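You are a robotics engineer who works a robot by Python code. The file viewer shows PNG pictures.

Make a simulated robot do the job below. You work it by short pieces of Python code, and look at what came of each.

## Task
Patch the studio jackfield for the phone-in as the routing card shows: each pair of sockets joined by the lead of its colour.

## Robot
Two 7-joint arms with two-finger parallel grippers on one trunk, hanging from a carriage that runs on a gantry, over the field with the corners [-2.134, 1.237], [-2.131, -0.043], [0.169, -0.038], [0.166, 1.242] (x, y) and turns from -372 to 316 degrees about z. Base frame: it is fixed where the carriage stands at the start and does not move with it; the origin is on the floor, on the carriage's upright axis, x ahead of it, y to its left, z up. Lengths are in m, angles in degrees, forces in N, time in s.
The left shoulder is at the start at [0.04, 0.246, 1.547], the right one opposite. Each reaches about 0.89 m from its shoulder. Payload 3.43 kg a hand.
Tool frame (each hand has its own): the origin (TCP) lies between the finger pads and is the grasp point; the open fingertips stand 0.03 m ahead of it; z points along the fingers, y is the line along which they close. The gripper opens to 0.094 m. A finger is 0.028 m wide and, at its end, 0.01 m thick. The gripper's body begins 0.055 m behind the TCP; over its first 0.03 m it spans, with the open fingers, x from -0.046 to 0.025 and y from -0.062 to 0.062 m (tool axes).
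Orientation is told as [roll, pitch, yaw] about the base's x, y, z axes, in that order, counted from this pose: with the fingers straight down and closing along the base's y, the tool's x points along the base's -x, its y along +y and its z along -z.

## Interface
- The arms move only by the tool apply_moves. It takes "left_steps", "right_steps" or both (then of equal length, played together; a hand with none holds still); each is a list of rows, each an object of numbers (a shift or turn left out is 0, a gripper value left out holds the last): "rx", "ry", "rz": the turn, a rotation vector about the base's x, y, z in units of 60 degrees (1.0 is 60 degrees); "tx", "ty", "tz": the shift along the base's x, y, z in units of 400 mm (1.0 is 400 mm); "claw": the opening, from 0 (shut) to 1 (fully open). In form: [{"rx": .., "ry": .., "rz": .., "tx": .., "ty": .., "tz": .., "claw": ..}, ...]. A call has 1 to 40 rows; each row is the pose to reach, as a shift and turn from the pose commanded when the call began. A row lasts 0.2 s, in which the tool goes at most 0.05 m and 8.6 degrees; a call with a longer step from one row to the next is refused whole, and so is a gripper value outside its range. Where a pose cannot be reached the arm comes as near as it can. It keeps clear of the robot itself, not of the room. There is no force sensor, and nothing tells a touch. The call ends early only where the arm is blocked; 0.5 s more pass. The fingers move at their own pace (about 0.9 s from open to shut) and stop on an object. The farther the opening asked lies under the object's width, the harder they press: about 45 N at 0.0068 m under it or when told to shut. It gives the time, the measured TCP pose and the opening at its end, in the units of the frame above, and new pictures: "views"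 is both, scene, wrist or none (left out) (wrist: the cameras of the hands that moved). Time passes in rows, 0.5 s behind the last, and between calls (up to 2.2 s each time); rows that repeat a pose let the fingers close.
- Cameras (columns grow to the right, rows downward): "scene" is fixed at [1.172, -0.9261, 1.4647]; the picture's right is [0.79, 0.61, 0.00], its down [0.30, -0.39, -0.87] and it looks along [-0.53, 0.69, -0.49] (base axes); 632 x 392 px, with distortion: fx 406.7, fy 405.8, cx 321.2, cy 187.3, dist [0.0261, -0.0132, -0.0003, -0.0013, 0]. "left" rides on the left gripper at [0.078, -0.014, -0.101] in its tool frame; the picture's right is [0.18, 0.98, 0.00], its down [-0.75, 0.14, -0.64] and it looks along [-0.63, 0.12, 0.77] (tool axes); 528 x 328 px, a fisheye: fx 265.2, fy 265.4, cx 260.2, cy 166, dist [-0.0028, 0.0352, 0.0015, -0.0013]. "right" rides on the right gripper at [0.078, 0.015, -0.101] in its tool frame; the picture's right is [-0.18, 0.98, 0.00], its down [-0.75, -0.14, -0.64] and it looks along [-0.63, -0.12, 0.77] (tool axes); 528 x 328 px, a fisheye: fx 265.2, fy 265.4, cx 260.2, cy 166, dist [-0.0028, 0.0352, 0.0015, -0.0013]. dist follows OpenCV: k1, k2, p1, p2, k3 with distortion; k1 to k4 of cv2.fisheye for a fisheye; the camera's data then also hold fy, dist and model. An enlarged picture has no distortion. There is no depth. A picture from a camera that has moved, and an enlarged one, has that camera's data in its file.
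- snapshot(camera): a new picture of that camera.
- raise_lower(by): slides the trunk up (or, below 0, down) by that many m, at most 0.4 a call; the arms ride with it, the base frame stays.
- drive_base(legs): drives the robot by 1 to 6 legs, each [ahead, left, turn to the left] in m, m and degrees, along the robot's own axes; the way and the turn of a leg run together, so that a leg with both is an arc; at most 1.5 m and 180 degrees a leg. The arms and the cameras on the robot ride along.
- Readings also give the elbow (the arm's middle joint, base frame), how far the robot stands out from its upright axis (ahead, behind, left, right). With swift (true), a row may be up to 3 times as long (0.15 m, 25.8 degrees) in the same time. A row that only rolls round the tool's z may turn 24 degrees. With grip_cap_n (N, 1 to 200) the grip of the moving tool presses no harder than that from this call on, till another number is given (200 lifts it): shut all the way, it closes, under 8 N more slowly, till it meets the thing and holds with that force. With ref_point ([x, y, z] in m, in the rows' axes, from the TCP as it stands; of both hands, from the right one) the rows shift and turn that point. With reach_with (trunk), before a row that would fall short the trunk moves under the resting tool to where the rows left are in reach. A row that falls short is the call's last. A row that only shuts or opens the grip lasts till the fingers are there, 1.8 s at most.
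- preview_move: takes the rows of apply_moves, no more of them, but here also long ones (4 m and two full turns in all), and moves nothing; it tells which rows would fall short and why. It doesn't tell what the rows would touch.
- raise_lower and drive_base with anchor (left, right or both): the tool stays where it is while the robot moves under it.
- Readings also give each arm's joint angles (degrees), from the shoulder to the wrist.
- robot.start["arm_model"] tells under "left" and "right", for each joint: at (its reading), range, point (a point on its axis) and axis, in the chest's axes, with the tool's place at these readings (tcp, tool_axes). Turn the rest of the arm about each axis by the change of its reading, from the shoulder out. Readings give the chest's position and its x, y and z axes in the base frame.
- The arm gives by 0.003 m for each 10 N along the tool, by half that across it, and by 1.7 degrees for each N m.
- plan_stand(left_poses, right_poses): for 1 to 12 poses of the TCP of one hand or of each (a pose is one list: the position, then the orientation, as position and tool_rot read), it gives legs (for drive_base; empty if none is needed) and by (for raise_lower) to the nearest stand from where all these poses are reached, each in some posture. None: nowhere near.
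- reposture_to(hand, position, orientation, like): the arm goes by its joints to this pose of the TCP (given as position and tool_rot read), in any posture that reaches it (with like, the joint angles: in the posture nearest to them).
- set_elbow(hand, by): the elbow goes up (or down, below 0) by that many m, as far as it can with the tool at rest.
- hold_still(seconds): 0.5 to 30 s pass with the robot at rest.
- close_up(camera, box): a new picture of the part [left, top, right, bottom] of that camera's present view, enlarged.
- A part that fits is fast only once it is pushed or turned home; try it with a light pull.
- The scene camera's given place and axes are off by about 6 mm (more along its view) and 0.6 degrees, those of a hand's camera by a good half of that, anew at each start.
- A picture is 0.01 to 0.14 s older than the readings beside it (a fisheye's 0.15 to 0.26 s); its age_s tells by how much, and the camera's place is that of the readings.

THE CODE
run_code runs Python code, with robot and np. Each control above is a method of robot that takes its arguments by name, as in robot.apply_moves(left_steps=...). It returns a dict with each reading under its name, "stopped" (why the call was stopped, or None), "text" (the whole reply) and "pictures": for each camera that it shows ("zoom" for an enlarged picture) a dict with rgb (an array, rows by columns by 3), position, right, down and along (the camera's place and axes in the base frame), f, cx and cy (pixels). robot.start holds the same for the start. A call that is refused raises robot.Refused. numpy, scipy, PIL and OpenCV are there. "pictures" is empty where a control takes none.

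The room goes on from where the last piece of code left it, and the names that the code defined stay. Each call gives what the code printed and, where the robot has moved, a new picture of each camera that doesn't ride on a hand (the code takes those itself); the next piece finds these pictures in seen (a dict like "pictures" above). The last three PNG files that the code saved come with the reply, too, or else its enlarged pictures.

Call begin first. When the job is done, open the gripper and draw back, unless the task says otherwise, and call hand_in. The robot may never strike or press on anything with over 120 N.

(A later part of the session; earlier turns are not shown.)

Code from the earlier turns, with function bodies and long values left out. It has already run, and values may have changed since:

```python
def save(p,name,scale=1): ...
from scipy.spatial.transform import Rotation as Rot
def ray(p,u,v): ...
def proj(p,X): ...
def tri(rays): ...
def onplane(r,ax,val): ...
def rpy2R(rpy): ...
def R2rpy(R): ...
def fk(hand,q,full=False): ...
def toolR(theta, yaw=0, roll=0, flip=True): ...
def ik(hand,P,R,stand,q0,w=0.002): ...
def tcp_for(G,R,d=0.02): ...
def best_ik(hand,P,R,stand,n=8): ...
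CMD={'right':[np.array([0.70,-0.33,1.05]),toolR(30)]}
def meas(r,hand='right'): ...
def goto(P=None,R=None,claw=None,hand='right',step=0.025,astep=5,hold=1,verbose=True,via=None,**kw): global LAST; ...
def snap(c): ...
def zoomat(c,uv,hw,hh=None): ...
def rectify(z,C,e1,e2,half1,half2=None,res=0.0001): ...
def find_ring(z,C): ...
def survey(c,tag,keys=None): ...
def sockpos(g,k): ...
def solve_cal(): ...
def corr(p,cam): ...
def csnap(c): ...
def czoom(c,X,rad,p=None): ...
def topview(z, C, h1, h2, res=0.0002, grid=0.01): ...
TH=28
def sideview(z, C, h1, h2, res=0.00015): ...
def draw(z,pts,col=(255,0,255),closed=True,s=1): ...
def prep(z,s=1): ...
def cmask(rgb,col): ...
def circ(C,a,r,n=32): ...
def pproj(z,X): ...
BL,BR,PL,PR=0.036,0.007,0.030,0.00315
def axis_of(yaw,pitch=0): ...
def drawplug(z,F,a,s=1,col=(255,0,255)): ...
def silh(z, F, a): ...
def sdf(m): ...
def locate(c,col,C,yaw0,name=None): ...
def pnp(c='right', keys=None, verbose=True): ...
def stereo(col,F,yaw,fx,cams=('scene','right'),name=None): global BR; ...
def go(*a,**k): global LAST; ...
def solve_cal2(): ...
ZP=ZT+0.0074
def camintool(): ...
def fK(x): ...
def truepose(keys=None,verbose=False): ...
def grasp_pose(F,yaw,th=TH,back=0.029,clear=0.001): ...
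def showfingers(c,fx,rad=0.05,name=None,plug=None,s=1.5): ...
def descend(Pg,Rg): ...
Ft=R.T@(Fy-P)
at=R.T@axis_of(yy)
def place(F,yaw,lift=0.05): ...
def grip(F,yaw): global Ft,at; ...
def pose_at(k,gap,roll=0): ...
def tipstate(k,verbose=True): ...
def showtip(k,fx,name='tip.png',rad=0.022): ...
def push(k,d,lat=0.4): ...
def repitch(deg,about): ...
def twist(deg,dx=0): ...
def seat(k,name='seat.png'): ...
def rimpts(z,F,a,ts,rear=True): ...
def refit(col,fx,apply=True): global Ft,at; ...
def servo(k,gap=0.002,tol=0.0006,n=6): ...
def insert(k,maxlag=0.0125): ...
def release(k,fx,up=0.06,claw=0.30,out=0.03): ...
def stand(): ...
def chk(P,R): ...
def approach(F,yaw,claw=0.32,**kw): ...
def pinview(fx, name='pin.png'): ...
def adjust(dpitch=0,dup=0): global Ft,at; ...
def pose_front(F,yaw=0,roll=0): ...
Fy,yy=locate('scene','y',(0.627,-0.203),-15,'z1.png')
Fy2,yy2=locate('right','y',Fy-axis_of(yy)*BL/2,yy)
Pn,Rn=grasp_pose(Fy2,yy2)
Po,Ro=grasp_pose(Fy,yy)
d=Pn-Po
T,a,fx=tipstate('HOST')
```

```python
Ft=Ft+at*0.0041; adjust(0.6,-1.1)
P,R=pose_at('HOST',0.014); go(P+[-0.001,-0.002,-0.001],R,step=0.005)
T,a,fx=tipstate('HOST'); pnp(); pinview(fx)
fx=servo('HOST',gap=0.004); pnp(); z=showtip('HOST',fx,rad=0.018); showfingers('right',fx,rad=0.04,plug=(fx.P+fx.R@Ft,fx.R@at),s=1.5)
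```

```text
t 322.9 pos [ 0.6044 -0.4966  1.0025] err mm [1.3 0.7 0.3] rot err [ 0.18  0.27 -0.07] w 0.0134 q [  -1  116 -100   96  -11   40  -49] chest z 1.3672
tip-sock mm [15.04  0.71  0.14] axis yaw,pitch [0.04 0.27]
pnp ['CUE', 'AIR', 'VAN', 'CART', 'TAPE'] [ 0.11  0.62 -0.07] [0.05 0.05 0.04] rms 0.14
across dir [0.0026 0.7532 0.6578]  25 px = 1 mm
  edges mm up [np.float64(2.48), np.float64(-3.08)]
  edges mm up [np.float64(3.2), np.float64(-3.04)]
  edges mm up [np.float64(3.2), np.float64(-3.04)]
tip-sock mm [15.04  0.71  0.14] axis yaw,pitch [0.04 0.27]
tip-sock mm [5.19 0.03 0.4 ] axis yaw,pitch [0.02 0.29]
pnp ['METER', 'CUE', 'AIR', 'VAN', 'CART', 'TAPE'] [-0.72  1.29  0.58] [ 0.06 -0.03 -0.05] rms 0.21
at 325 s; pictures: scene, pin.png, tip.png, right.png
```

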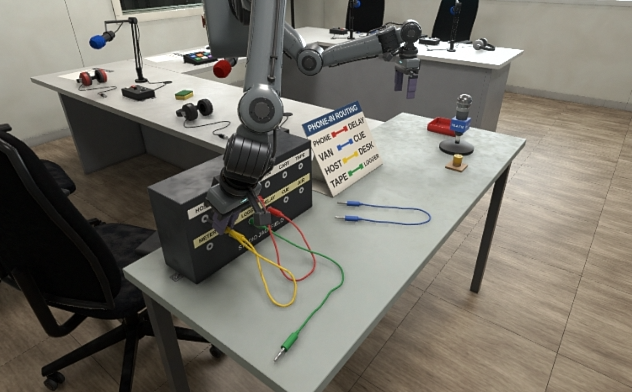

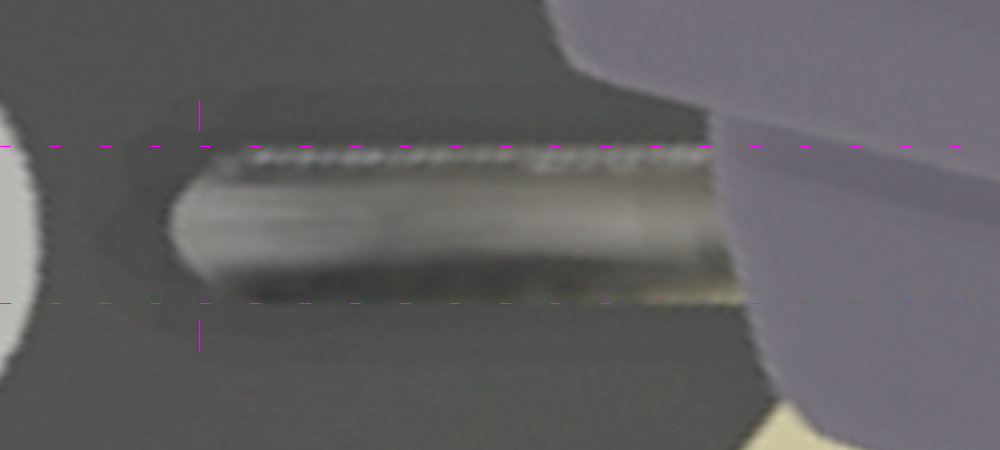

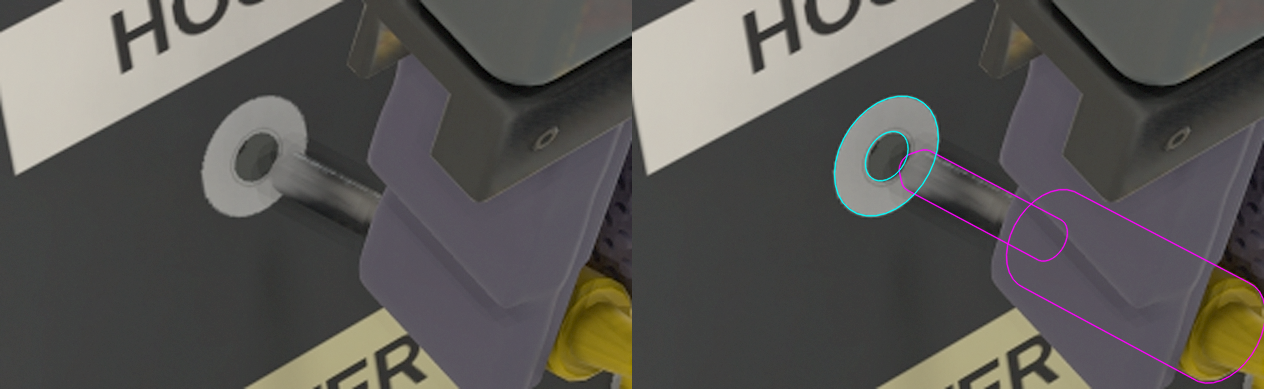

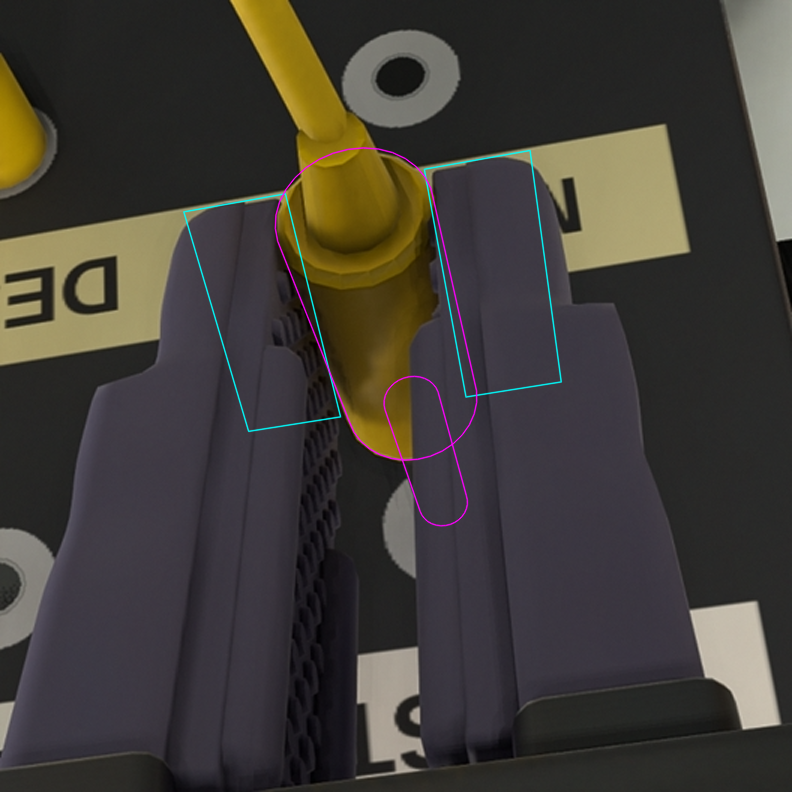

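```python
fx,ok=insert('HOST')
if ok:
    release('HOST',fx,up=0.04); seat('HOST')
    go([0.70,-0.20,1.07],toolR(10))
    save(zoomat('scene',(320,270),130,110),'z2.png',1.6); save(snap('right'),'right.png',2)
else: z=showtip('HOST',fx,rad=0.018)
```

```text
tip-sock mm [-5.21 -0.43  0.53] axis yaw,pitch [-0.11  0.01]
   lag [0.8 1.9 1.8]
depth 10.79  yz [-0.28  0.28] lag [2.3 1.9 1.7] pitch 0.07
depth 17.22  yz [-0.29  0.32] lag [2.8 1.9 1.9] pitch -0.05
depth 18.43  yz [-0.26  0.26] lag [5.4 1.9 2.2] pitch -0.40
depth 19.89  yz [-0.28  0.23] lag [7.7 2.2 2.7] pitch -0.56
depth 26.05  yz [-0.28  0.3 ] lag [5.7 2.2 2.4] pitch 0.19
depth 28.04  yz [-0.27  0.2 ] lag [6.1 2.2 2.4] pitch 0.05
depth 29.73  yz [-0.25  0.19] lag [7.  2.2 2.3] pitch 0.13
depth 29.98  yz [-0.27  0.13] lag [9.1 2.2 2.5] pitch -0.09
HOME
tip-sock mm [-29.91  -0.21   0.19] axis yaw,pitch [-0.09  0.12]
t 343.5 pos [ 0.6023 -0.4967  1.0689] err mm [0.7 1.1 0.6] rot err [ 0.18  0.07 -0.17] w 0.0281 q [  -4  126 -100  102  -10   44  -51] chest z 1.3672
t 347.0 pos [ 0.6999 -0.1965  1.0719] err mm [-0.1  3.5  1.9] rot err [ 0.  -0.2  0.2] w 0.0281 q [ -4 134 -52 125 -27  22 -16] chest z 1.3673
at 348 s; pictures: scene, seat.png, z2.png, right.png
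```

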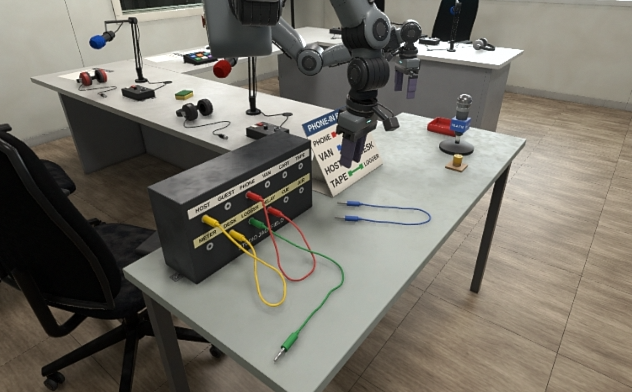

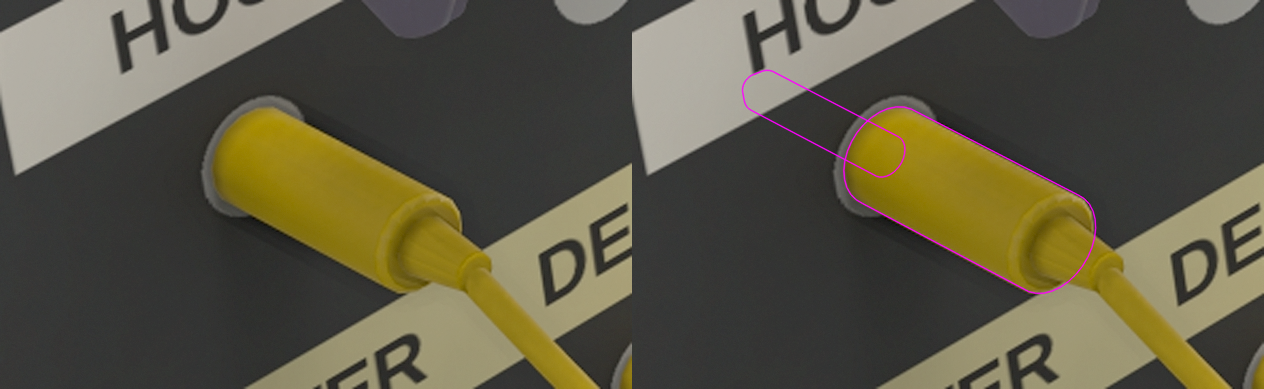

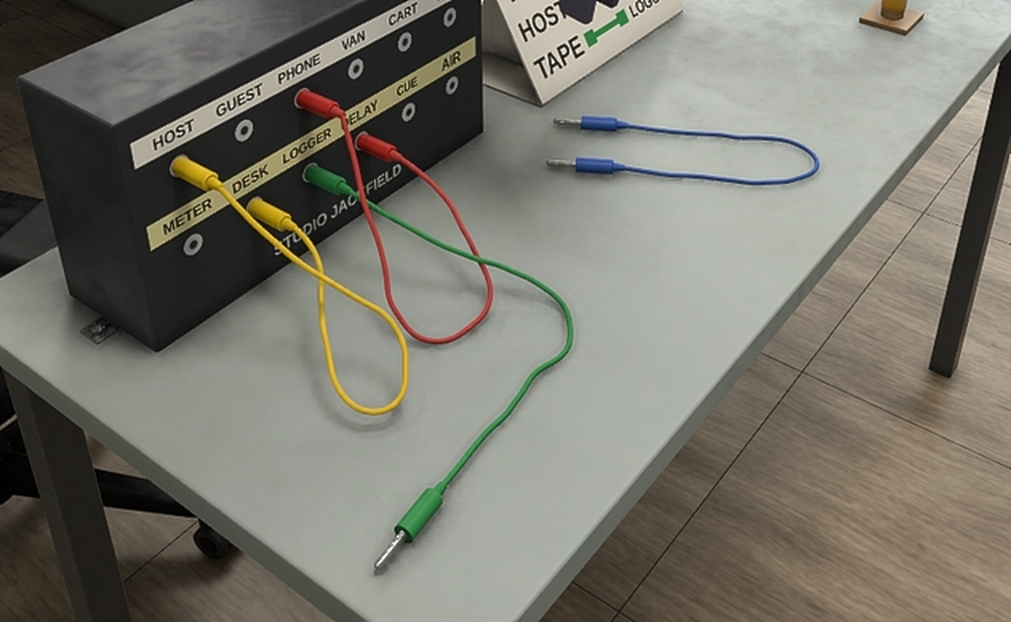

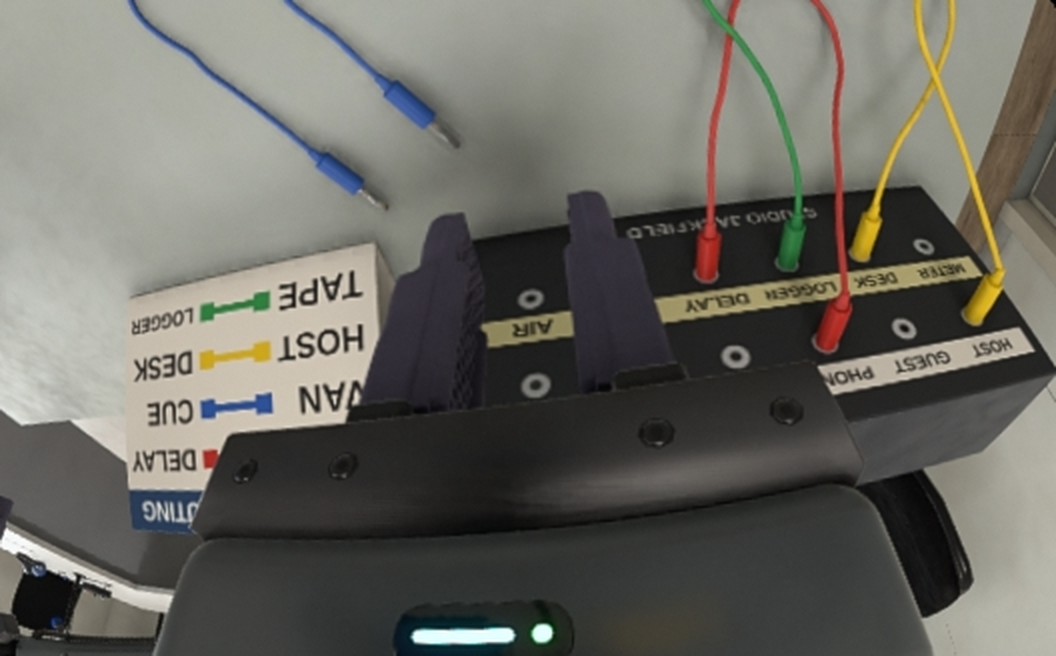

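```python
Fb2,yb2=locate('scene','b',(0.616,-0.053),30)
Fb,yb=locate('scene','b',(0.656,-0.121),30,'z1.png')
chk(*grasp_pose(Fb,yb)); chk(*grasp_pose(Fb2,yb2))
go([0.70,-0.12,0.99],toolR(TH,yaw=20))
fx=approach(Fb,yb)
```

```text
scene b centre [615.5 -50.7] yaw 29.7 front [ 0.5998 -0.0596  0.8291] res 0.2
scene b centre [ 655.9 -119.6] yaw 30.5 front [ 0.6404 -0.1287  0.8291] res 0.24
ik err 0.2212 margin 0 [-66. 123.  -2. 106. -27.  18. -33.] elbow [ 0.71 -0.17  1.41] wrist [ 0.73 -0.1   1.07]
ik err 0.3011 margin 0 [-66. 134.  -1. 112. -19.  17. -18.] elbow [ 0.71 -0.11  1.43] wrist [ 0.7  -0.04  1.08]
t 349.3 pos [ 0.7008 -0.1207  0.991 ] err mm [ 0.8 -0.7  1. ] rot err [-0.27  0.22 -0.11] w 0.0281 q [-45 126 -12 106 -37  35 -27] chest z 1.3669
t 351.1 pos [ 0.6775 -0.109   0.9136] err mm [ 3.  -0.3  8.3] rot err [ 0.1  -0.17 -0.68] w 0.0301 q [-66 130  -1 103 -30  28 -29] chest z 1.3681
true-goal [10.5  3.7 57.9] true-cmd [10.5  3.7 51.9]
true-goal [10.5  3.7 57.9] true-cmd [ 17.8   6.2 109.8]
true-goal [10.5  3.7 57.9] true-cmd [ 25.1   8.8 167.7]
true-goal [10.5  3.7 57.9] true-cmd [ 32.5  11.4 225.6]
at 356 s; pictures: scene, z1.png, scene.png, right.png
```

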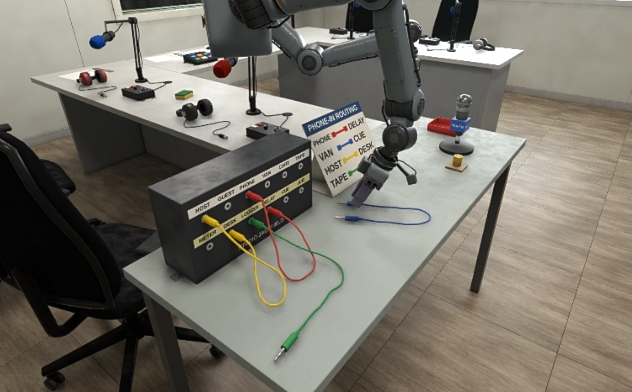

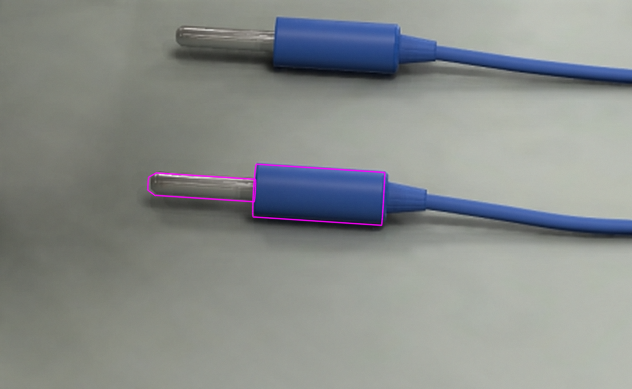

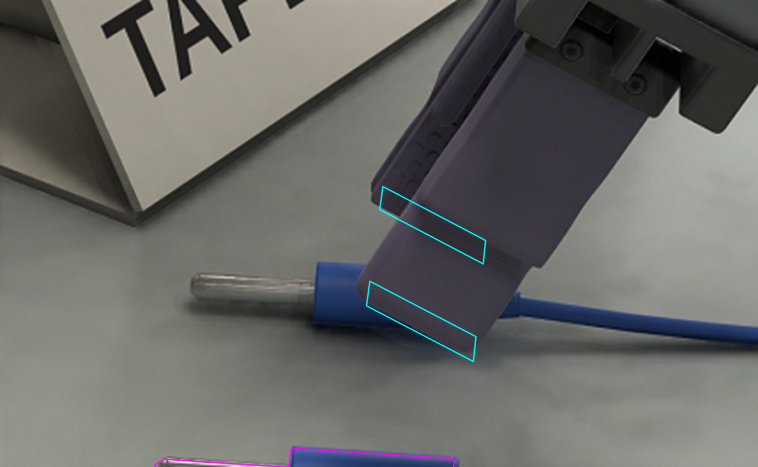

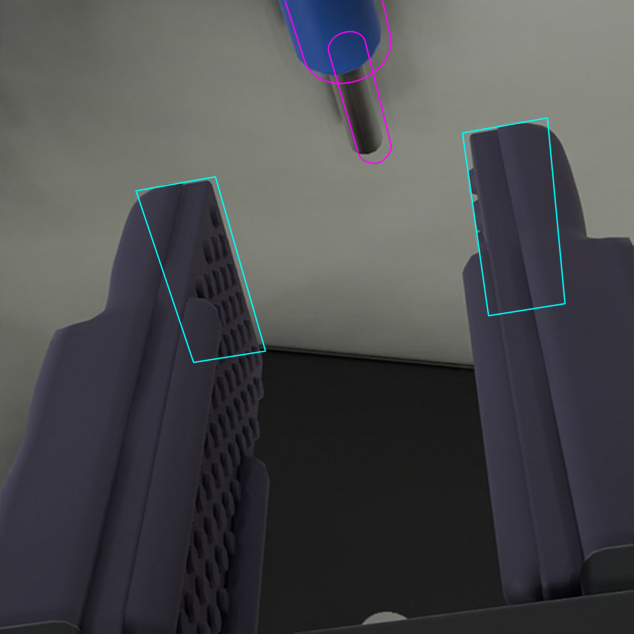

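```python
r=robot.apply_moves(right_steps=[dict(tz=0.01/0.4),dict(tz=0.03/0.4),dict(tz=0.05/0.4),dict(tz=0.07/0.4),dict(tz=0.07/0.4)]); print(r['stopped'],meas(r)[0],r['right_joint angles']); LAST=r
CMD['right']=list(meas(r))
_goto=goto
def goto(*a,**k):
    r=_goto(*a,**k); hand=k.get('hand','right'); P,R=meas(r,hand)
    first=r['text'].split('time_s')[0].strip()
    if first: print('NOTE:',first)
    if np.linalg.norm(P-CMD[hand][0])>0.016 or 'short' in r['text']:
        print(r['text']); CMD[hand]=[P,R]; raise RuntimeError('fell short')
    return r
def descend(Pg,Rg):
    go(Pg+[0,0,0.006],Rg,step=0.012,verbose=False)
    for it in range(4):
        P,R,fx=truepose(); e=P-Pg; print('true-goal',(e*1000).round(1),'true-cmd',((P-CMD['right'][0])*1000).round(1))
        if np.linalg.norm(P-CMD['right'][0])>0.006: raise RuntimeError('off command')
        if (abs(e[2])<0.0008 and np.abs(e[:2]).max()<0.0015) or it==3: break
        go(CMD['right'][0]-e*[0.7,0.7,1 if it==0 else 0.7],step=0.012,verbose=False)
    return fx
for nm,(P,R) in {'b1':grasp_pose(Fb,yb),'b2':grasp_pose(Fb2,yb2),'here':(np.array([0.70,-0.12,0.99]),toolR(TH,yaw=20)),'CUE':pose_at('CUE',0),'VAN':pose_at('VAN',-0.03),'TAPE':pose_at('TAPE',-0.03)}.items():
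    q,e,m,pts=ik('right',P,R,stand(),[20,90,-70,100,-60,15,-40]); print(nm,round(e,4),round(m),q.round(0),pts[3].round(2))
```

```text
None [ 0.677  -0.1108  0.9825] [-49.7, 130.5, -9.2, 110.6, -35.3, 30.8, -30.2]
b1 0.0 16 [  60.   71. -105.   90.  -68.    8.  -51.] [ 0.7  -0.24  1.29]
b2 0.0 13 [ 57.  64. -97.  93. -71.   5. -41.] [ 0.7  -0.2   1.27]
here 0.0 0 [  89.   84. -114.  100.  -84.   16.  -44.] [ 0.68 -0.3   1.35]
CUE 0.0 27 [  3. 105. -68. 117. -37.  16. -28.] [ 0.65 -0.34  1.43]
VAN 0.0 18 [ 14. 122. -85. 126. -34.  20. -36.] [ 0.6  -0.36  1.52]
TAPE 0.0 12 [ 11. 112. -61. 132. -46.  15. -15.] [ 0.63 -0.35  1.47]
at 357 s; pictures: scene
```

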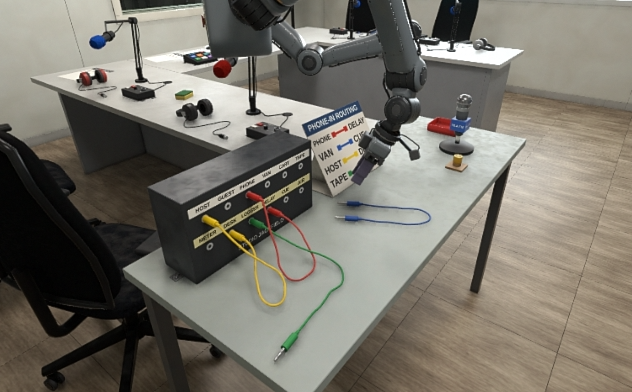

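```python
go([0.70,-0.26,1.04],toolR(TH,yaw=10))
r=robot.drive_base(legs=[[0.1115,0.0846,0]]); print(r['text']); LAST=robot.hold_still(seconds=0.5)
CMD['right']=list(meas(LAST))
for nm,(P,R) in {'b1':grasp_pose(Fb,yb),'b2':grasp_pose(Fb2,yb2),'here':CMD['right'],'CUE':pose_at('CUE',0),'VAN':pose_at('VAN',-0.03),'TAPE':pose_at('TAPE',-0.03)}.items():
    q,e,m,pts=ik('right',P,R,stand(),[20,90,-70,100,-60,15,-40]); print(nm,round(e,4),round(m),q.round(0),pts[3].round(2))
Pg,Rg=grasp_pose(Fb,yb); P0,R0_=CMD['right']; t=(Pg-P0)/0.4; v=np.degrees(Rot.from_matrix(Rg@R0_.T).as_rotvec())/60
print(robot.preview_move(right_steps=[dict(tx=t[0],ty=t[1],tz=t[2],rx=v[0],ry=v[1],rz=v[2])])['text'])
```

```text
t 359.2 pos [ 0.6971 -0.2601  1.0429] err mm [-2.9 -0.1  2.9] rot err [ 0.49 -0.22 -0.03] w 0.0301 q [-19 127 -50 110 -30  40 -35] chest z 1.3683
time_s: 361.5
left_position: [0.5073, 0.5824, 1.0519]
left_tool_rot: [0.0, 0.1, 53.0]
left_width: 0.0939
left_joint angles: [39.8, -15.2, -20.2, 69.6, 4.9, -111.8, 20.5]
left_elbow: [0.2036, 0.4162, 1.1387]
right_position: [0.6993, -0.1183, 1.0407]
right_tool_rot: [-0.1, -27.9, -169.8]
right_width: 0.0301
right_joint angles: [-19.3, 127.3, -49.9, 109.7, -30.0, 39.9, -35.2]
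right_elbow: [0.653, -0.1125, 1.5343]
trunk travel left (down, up): [-0.521, 0.26]
robot x, y, heading: [0.1581, 0.1094, 53.2]
stands out: [0.635, 0.094, 0.316, 0.691]
chest position: [0.1578, 0.1113, 1.368]
chest axes: [[0.6015, 0.7989, -0.0002], [-0.7989, 0.6015, -0.0001], [0.0, 0.0002, 1.0]]
b1 0.0 21 [ 25.  85. -78.  92. -63.   7. -65.] [ 0.66 -0.18  1.32]
b2 0.0 19 [ 39.  81. -88. 100. -65.   3. -52.] [ 0.67 -0.16  1.3 ]
here 0.0 29 [ -1. 118. -52. 107. -53.  35. -44.] [ 0.64 -0.18  1.5 ]
CUE 0.0 37 [ -5. 110. -84. 106. -18.  25. -39.] [ 0.65 -0.19  1.45]
VAN 0.0 27 [-11. 120. -95. 111.  -3.  30. -44.] [ 0.64 -0.17  1.51]
TAPE 0.0 19 [ 11. 122. -85. 125. -31.  21. -37.] [ 0.6  -0.21  1.52]
every row is in reach
at 362 s; pictures: scene
```

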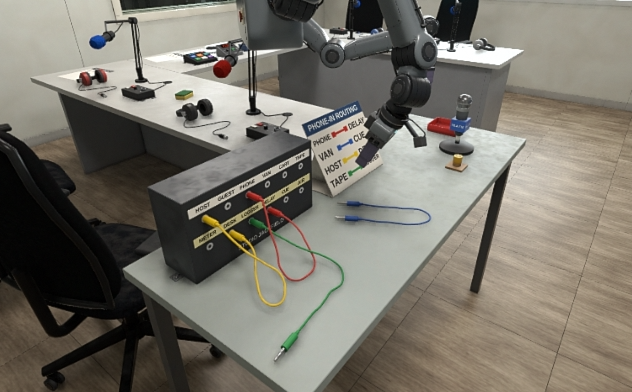

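```python
fx=approach(Fb,yb); pnp()
print('rot true-cmd',np.degrees(Rot.from_matrix(fx.R@CMD['right'][1].T).as_rotvec()).round(2))
```

```text
t 363.9 pos [ 0.6737 -0.1069  0.9058] err mm [-0.8  1.8  0.5] rot err [ 0.23  0.13 -0.12] w 0.0301 q [-54 114 -18 102 -36  21 -49] chest z 1.3682
true-goal [0.7 1.2 6.8] true-cmd [0.7 1.2 0.8]
true-goal [-1.4 -0.8  0.8] true-cmd [-1.   0.1  1.5]
pnp [] [0. 0. 0.] [0. 0. 0.] rms None
rot true-cmd [0.07 0.17 0.01]
at 369 s; pictures: scene, scene.png, right.png
```

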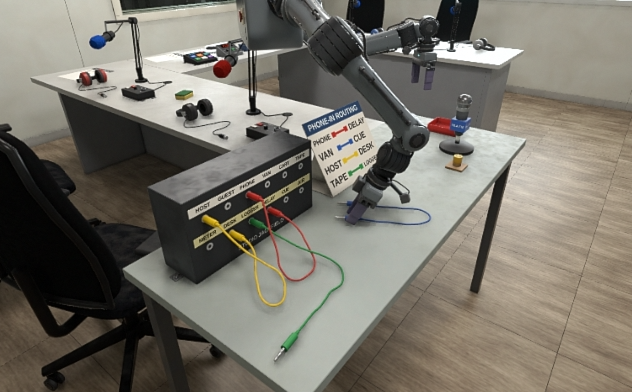

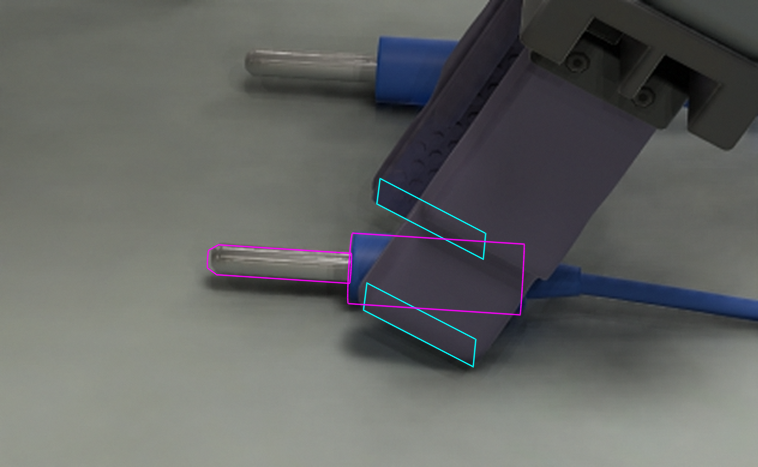

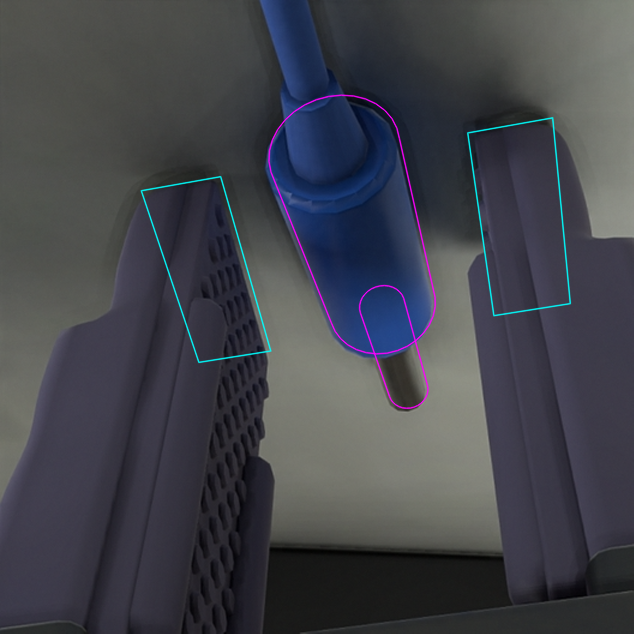

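```python
grip(Fb,yb)
go(*pose_front([0.635,-0.14,0.89],22),step=0.015)
P,R=pose_at('CUE',0.05); go(P+[0,0.01,0.005],R,step=0.015)
go(*pose_at('CUE',0.018),step=0.012)
T,a,fx=tipstate('CUE'); pnp(); refit('b',fx,apply=False); pinview(fx); showfingers('right',fx,rad=0.04,plug=(fx.P+fx.R@Ft,fx.R@at),s=1.5)
```

```text
t 370.1 pos [ 0.6667 -0.1126  0.8532] err mm [-0.5  1.  -1.3] rot err [ 0.2   0.   -0.07] w 0.0135 q [-15  82 -32  90 -69   3 -68] chest z 1.368
in hand [-0.0138  0.0001  0.0378] [-0.8821 -0.0002  0.4711]
t 372.1 pos [ 0.6609 -0.1279  0.9178] err mm [-1.9  0.9  0.9] rot err [ 0.2  -0.03  0.01] w 0.0135 q [-20 102 -41 103 -50  18 -52] chest z 1.368
t 374.6 pos [ 0.6325 -0.2304  0.9348] err mm [-1.7 -0.2  1.3] rot err [ 0.44 -0.11 -0.02] w 0.0135 q [-13 110 -73 101 -19  31 -38] chest z 1.368
t 376.1 pos [ 0.6028 -0.2403  0.9282] err mm [ 0.6 -0.1 -0.3] rot err [ 0.44 -0.11  0.08] w 0.0135 q [-14 110 -78 104 -14  28 -38] chest z 1.368
tip-sock mm [18.34  0.69  1.74] axis yaw,pitch [ 0.37 -0.17]
pnp ['GUEST'] [-0.08  0.09 -0.16] [ 0.01 -0.01 -0.01] rms 0.01
refit fwd,side,up mm, pitch [ 0.57 -0.11  0.02  0.46] res [-0.2 -0.3  0.1 -0.2 -0.  -0.1  0.1  0.1 -0.2 -0.1 -0.1  0.1 -0.  -0.  -0.   0.4  0.7  0.3 -0.   0.   0.2  0.2 -0.1]
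across dir [-0.0063  0.6306  0.7761]  25 px = 1 mm
  edges mm up [np.float64(3.2), np.float64(-3.08)]
  edges mm up [np.float64(3.2), np.float64(-3.08)]
  edges mm up [np.float64(3.2), np.float64(-3.24)]
at 377 s; pictures: scene, pin.png, right.png
```

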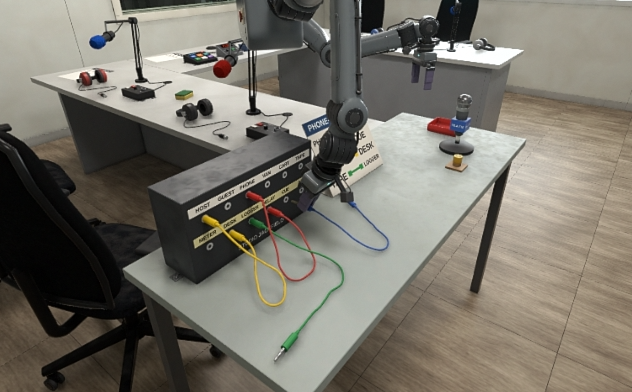

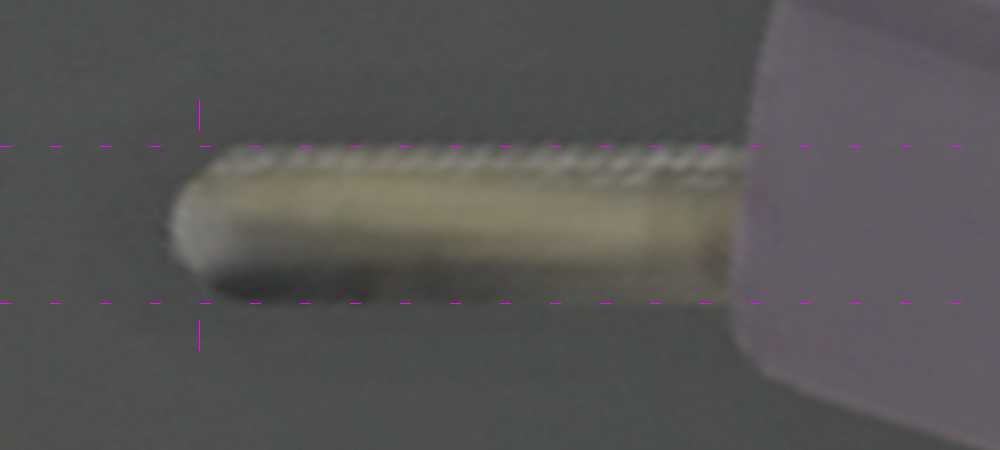

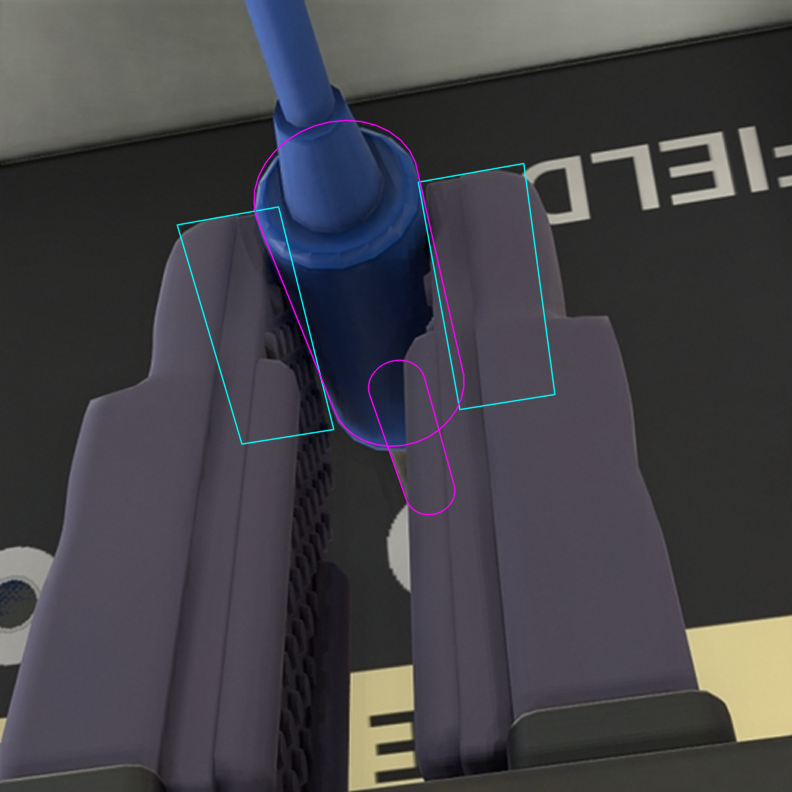

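```python
Ft=Ft+at*0.0008
P,R=pose_at('CUE',0.007); go(P+[0,-0.0006,-0.0016],R,step=0.005)
T,a,fx=tipstate('CUE'); pnp(); 
fx=servo('CUE',gap=0.004); pnp(); pinview(fx); z=showtip('CUE',fx,rad=0.018); save(snap('right'),'z2.png',2)
```

```text
t 377.6 pos [ 0.5903 -0.241   0.9262] err mm [-1.7 -0.2 -0.7] rot err [ 0.44 -0.11  0.08] w 0.0135 q [-14 110 -79 106 -13  26 -38] chest z 1.368
tip-sock mm [ 7.15  0.57 -0.26] axis yaw,pitch [ 0.31 -0.15]
pnp ['GUEST'] [ 0.03 -0.03  0.14] [-0.01  0.01  0.  ] rms 0.0
tip-sock mm [ 7.15  0.57 -0.26] axis yaw,pitch [ 0.31 -0.15]
tip-sock mm [3.9  0.59 0.24] axis yaw,pitch [ 0.28 -0.21]
tip-sock mm [3.91 0.59 0.21] axis yaw,pitch [ 0.29 -0.22]
tip-sock mm [ 5.12  0.05 -0.28] axis yaw,pitch [ 0.27 -0.06]
pnp ['AIR'] [-0.09 -0.03  0.16] [0.   0.01 0.  ] rms 0.0
across dir [-0.0039  0.6337  0.7736]  25 px = 1 mm
  edges mm up [np.float64(3.24), np.float64(-3.04)]
  edges mm up [np.float64(3.24), np.float64(-3.04)]
  edges mm up [np.float64(3.24), np.float64(-3.04)]
at 381 s; pictures: scene, pin.png, tip.png, z2.png
```

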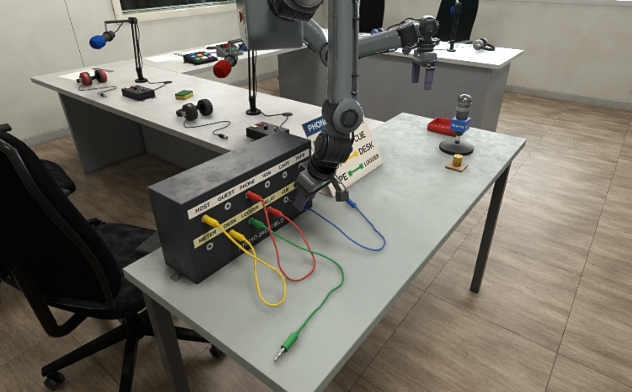

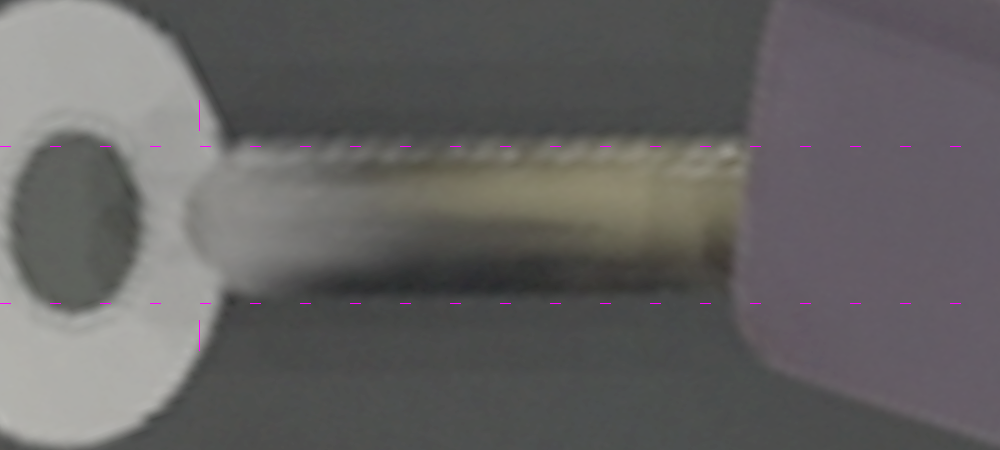

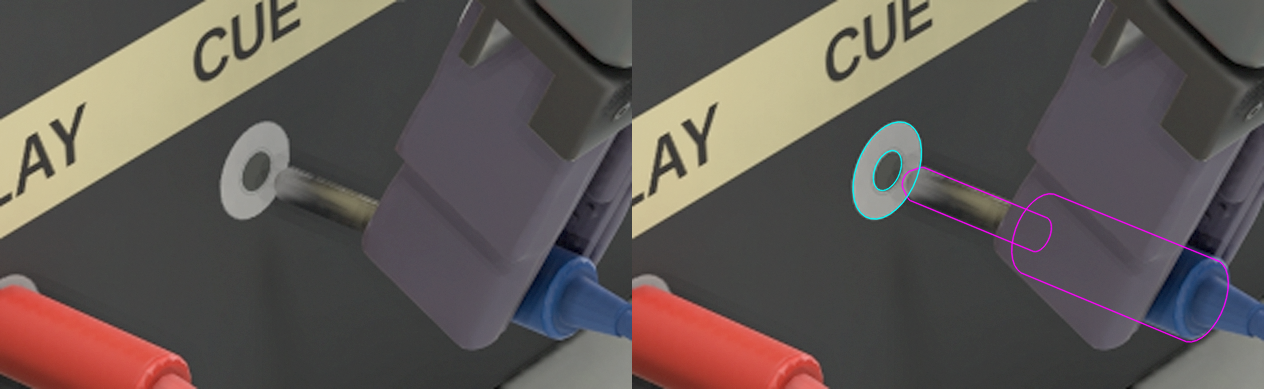

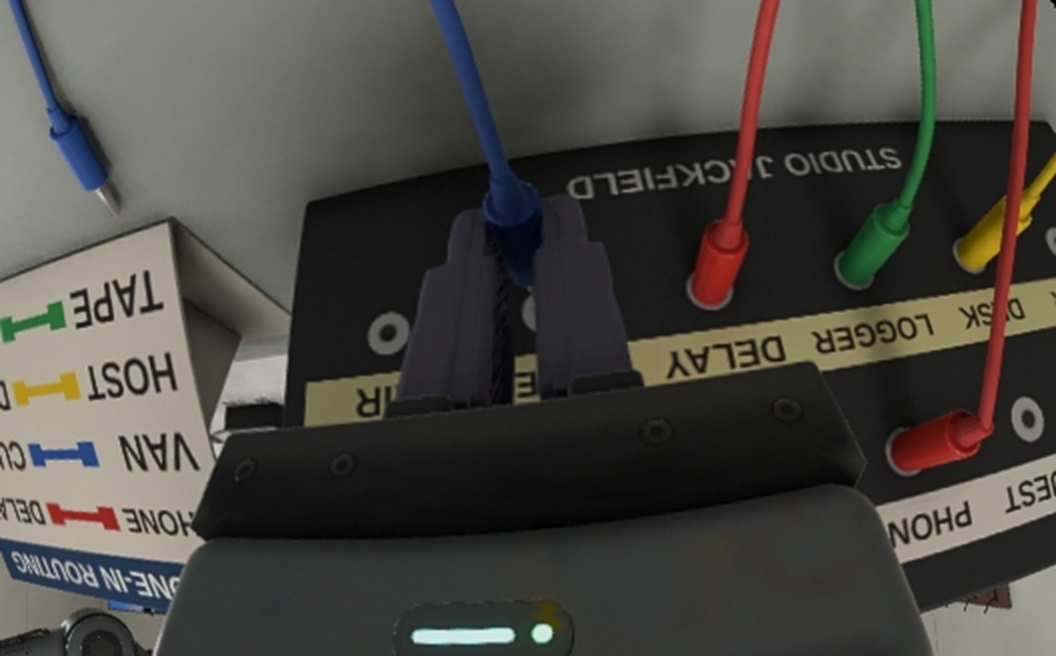

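```python
fx,ok=insert('CUE')
z=showtip('CUE',fx,rad=0.018); showfingers('right',fx,rad=0.04,plug=(fx.P+fx.R@Ft,fx.R@at),s=1.5)
```

```text
tip-sock mm [-6.87  0.12 -1.01] axis yaw,pitch [0.06 0.14]
   lag [-1.3  1.7  0.3]
depth 12.48  yz [ 0.38 -0.82] lag [-0.1  2.1  0.5] pitch -0.27
depth 17.51  yz [-0.12 -0.43] lag [1.8 1.7 1. ] pitch -0.14
depth 19.11  yz [-0.06 -0.67] lag [4.1 1.6 1. ] pitch -0.42
depth 20.22  yz [-0.   -0.69] lag [6.8 1.8 1.3] pitch -0.44
depth 25.94  yz [ 0.43 -1.15] lag [5.2 2.1 0.6] pitch 0.13
depth 28.93  yz [ 0.04 -0.81] lag [6.1 1.8 1.1] pitch 0.00
depth 31.41  yz [ 0.07 -0.9 ] lag [6.1 1.9 1.1] pitch -0.12
depth 31.41  yz [ 0.08 -1.04] lag [8.5 2.  1.1] pitch -0.23
depth 30.31  yz [-0.61 -0.38] lag [12.   1.3  2.1] pitch -0.54
HOME
at 395 s; pictures: scene, tip.png, right.png
```

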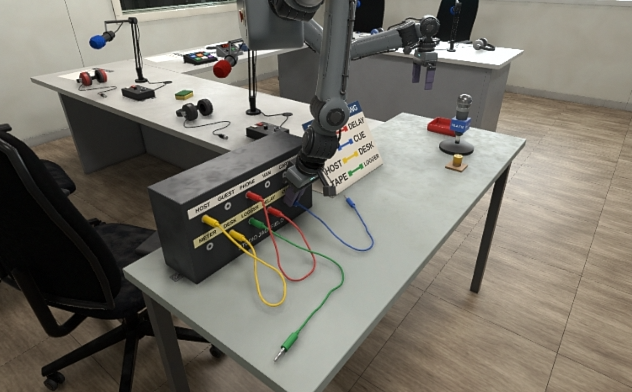

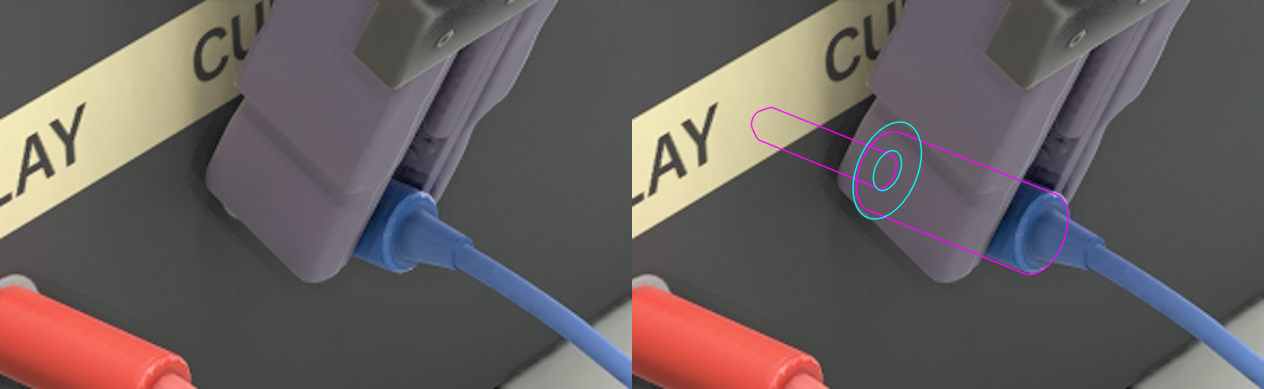

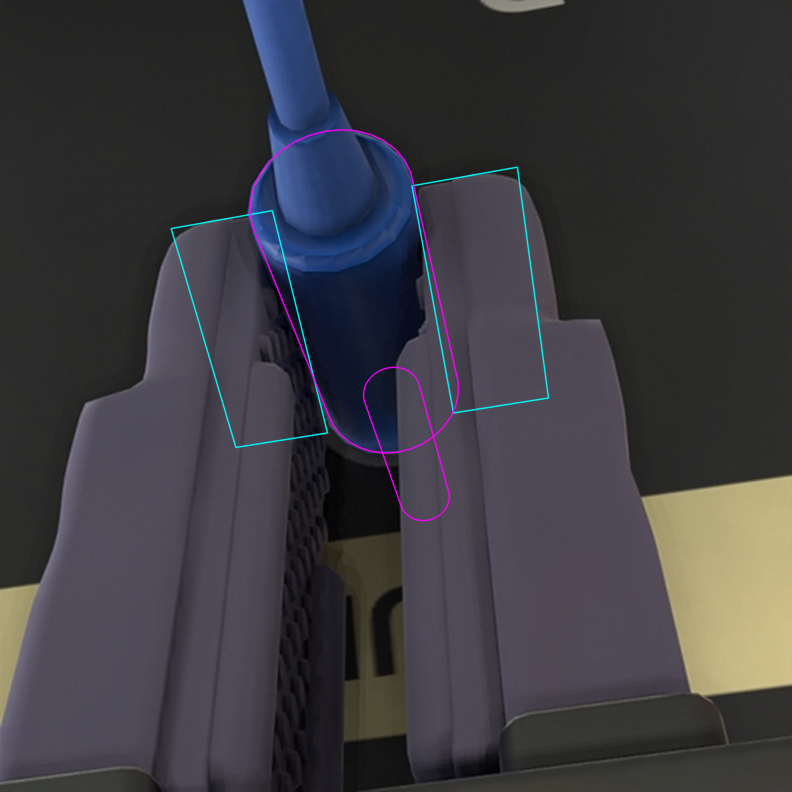

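```python
release('CUE',fx,up=0.06,out=0.04); seat('CUE')
go([0.70,-0.16,1.04],toolR(15))
C=onplane(ray(csnap('scene'),350,203),2,ZP); print(C)
Fb,yb=locate('scene','b',C,-15,'z1.png'); chk(*grasp_pose(Fb,yb))
save(snap('right'),'right.png',2)
```

```text
tip-sock mm [-30.72  -0.38  -0.59] axis yaw,pitch [ 0.49 -0.53]
t 400.8 pos [ 0.6046 -0.2411  1.0147] err mm [-1.5  0.9  0.8] rot err [-0.09 -0.11 -0.03] w 0.0284 q [-13 124 -81 114 -11  33 -38] chest z 1.3688
t 403.0 pos [ 0.6981 -0.1603  1.0383] err mm [-1.9 -0.3 -1.7] rot err [0.29 0.2  0.22] w 0.0284 q [ -9 130 -68 115 -16  28 -28] chest z 1.3688
[ 0.6067 -0.0529  0.8291]
scene b centre [606.6 -51. ] yaw -32.1 front [ 0.5914 -0.0414  0.8291] res 0.95
ik err 0.0000 margin 40 [ -0.  95. -69. 104. -21.  20.   0.] elbow [ 0.66 -0.2   1.37] wrist [ 0.69 -0.11  1.02]
at 404 s; pictures: scene, seat.png, z1.png, right.png
```

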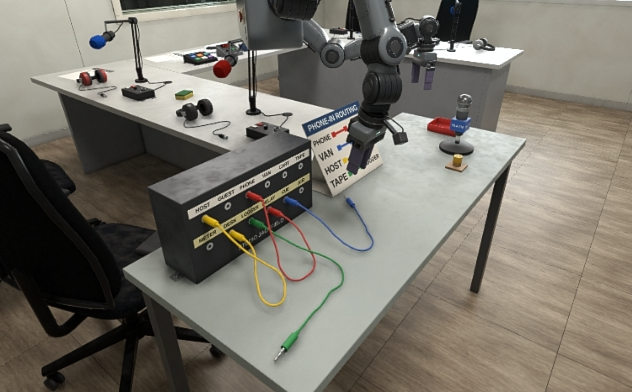

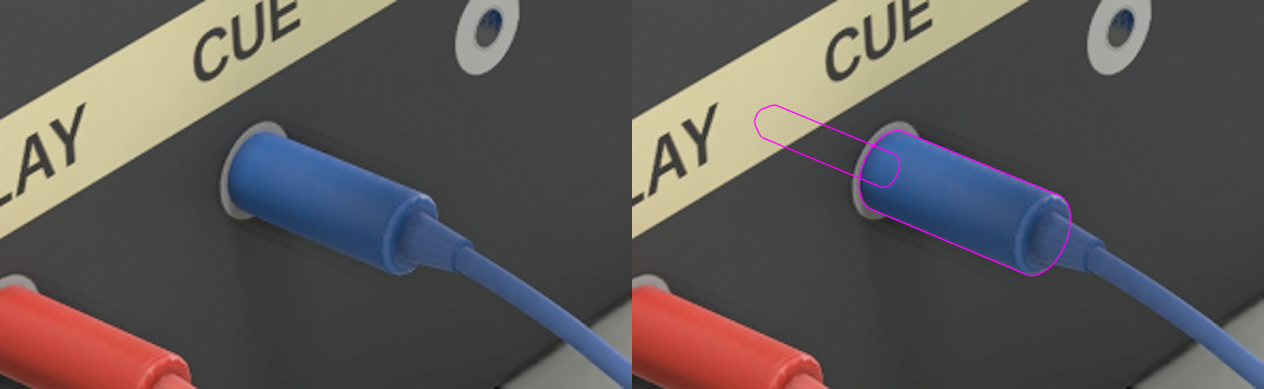

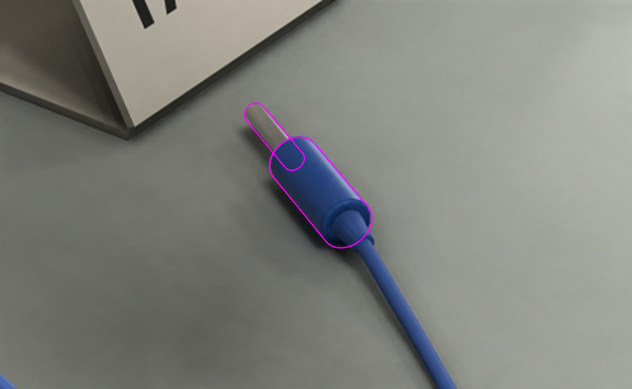

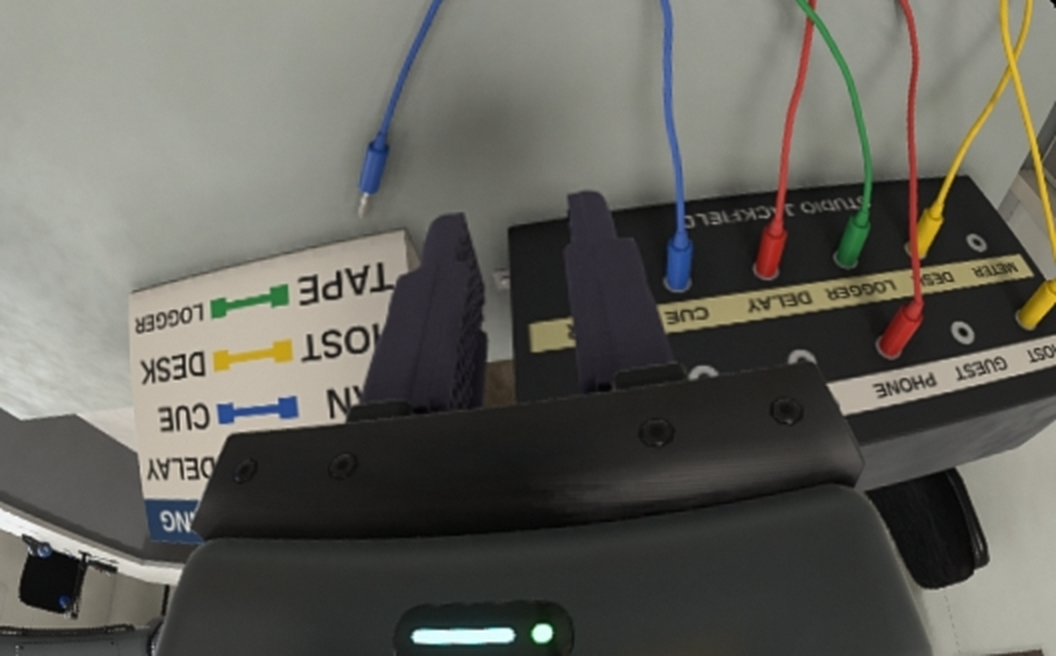

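```python
go([0.66,-0.09,0.98],toolR(TH,yaw=-25))
fx=approach(Fb,yb)
```

```text
t 405.4 pos [ 0.6607 -0.0876  0.9793] err mm [ 0.7  2.4 -0.7] rot err [ 0.04 -0.13  0.35] w 0.0284 q [ -6 116 -64 112 -19  33  -2] chest z 1.3693
t 407.5 pos [ 0.622  -0.0611  0.9054] err mm [-2.9  1.3  0.1] rot err [-0.02  0.13  0.16] w 0.0301 q [ -6 104 -64 111 -17  22   3] chest z 1.3693
true-goal [ 1.4 -0.5  6. ] true-cmd [ 1.4 -0.5  0. ]
true-goal [-0.   0.9 -0. ] true-cmd [1.  0.5 0. ]
at 411 s; pictures: scene, scene.png, right.png
```

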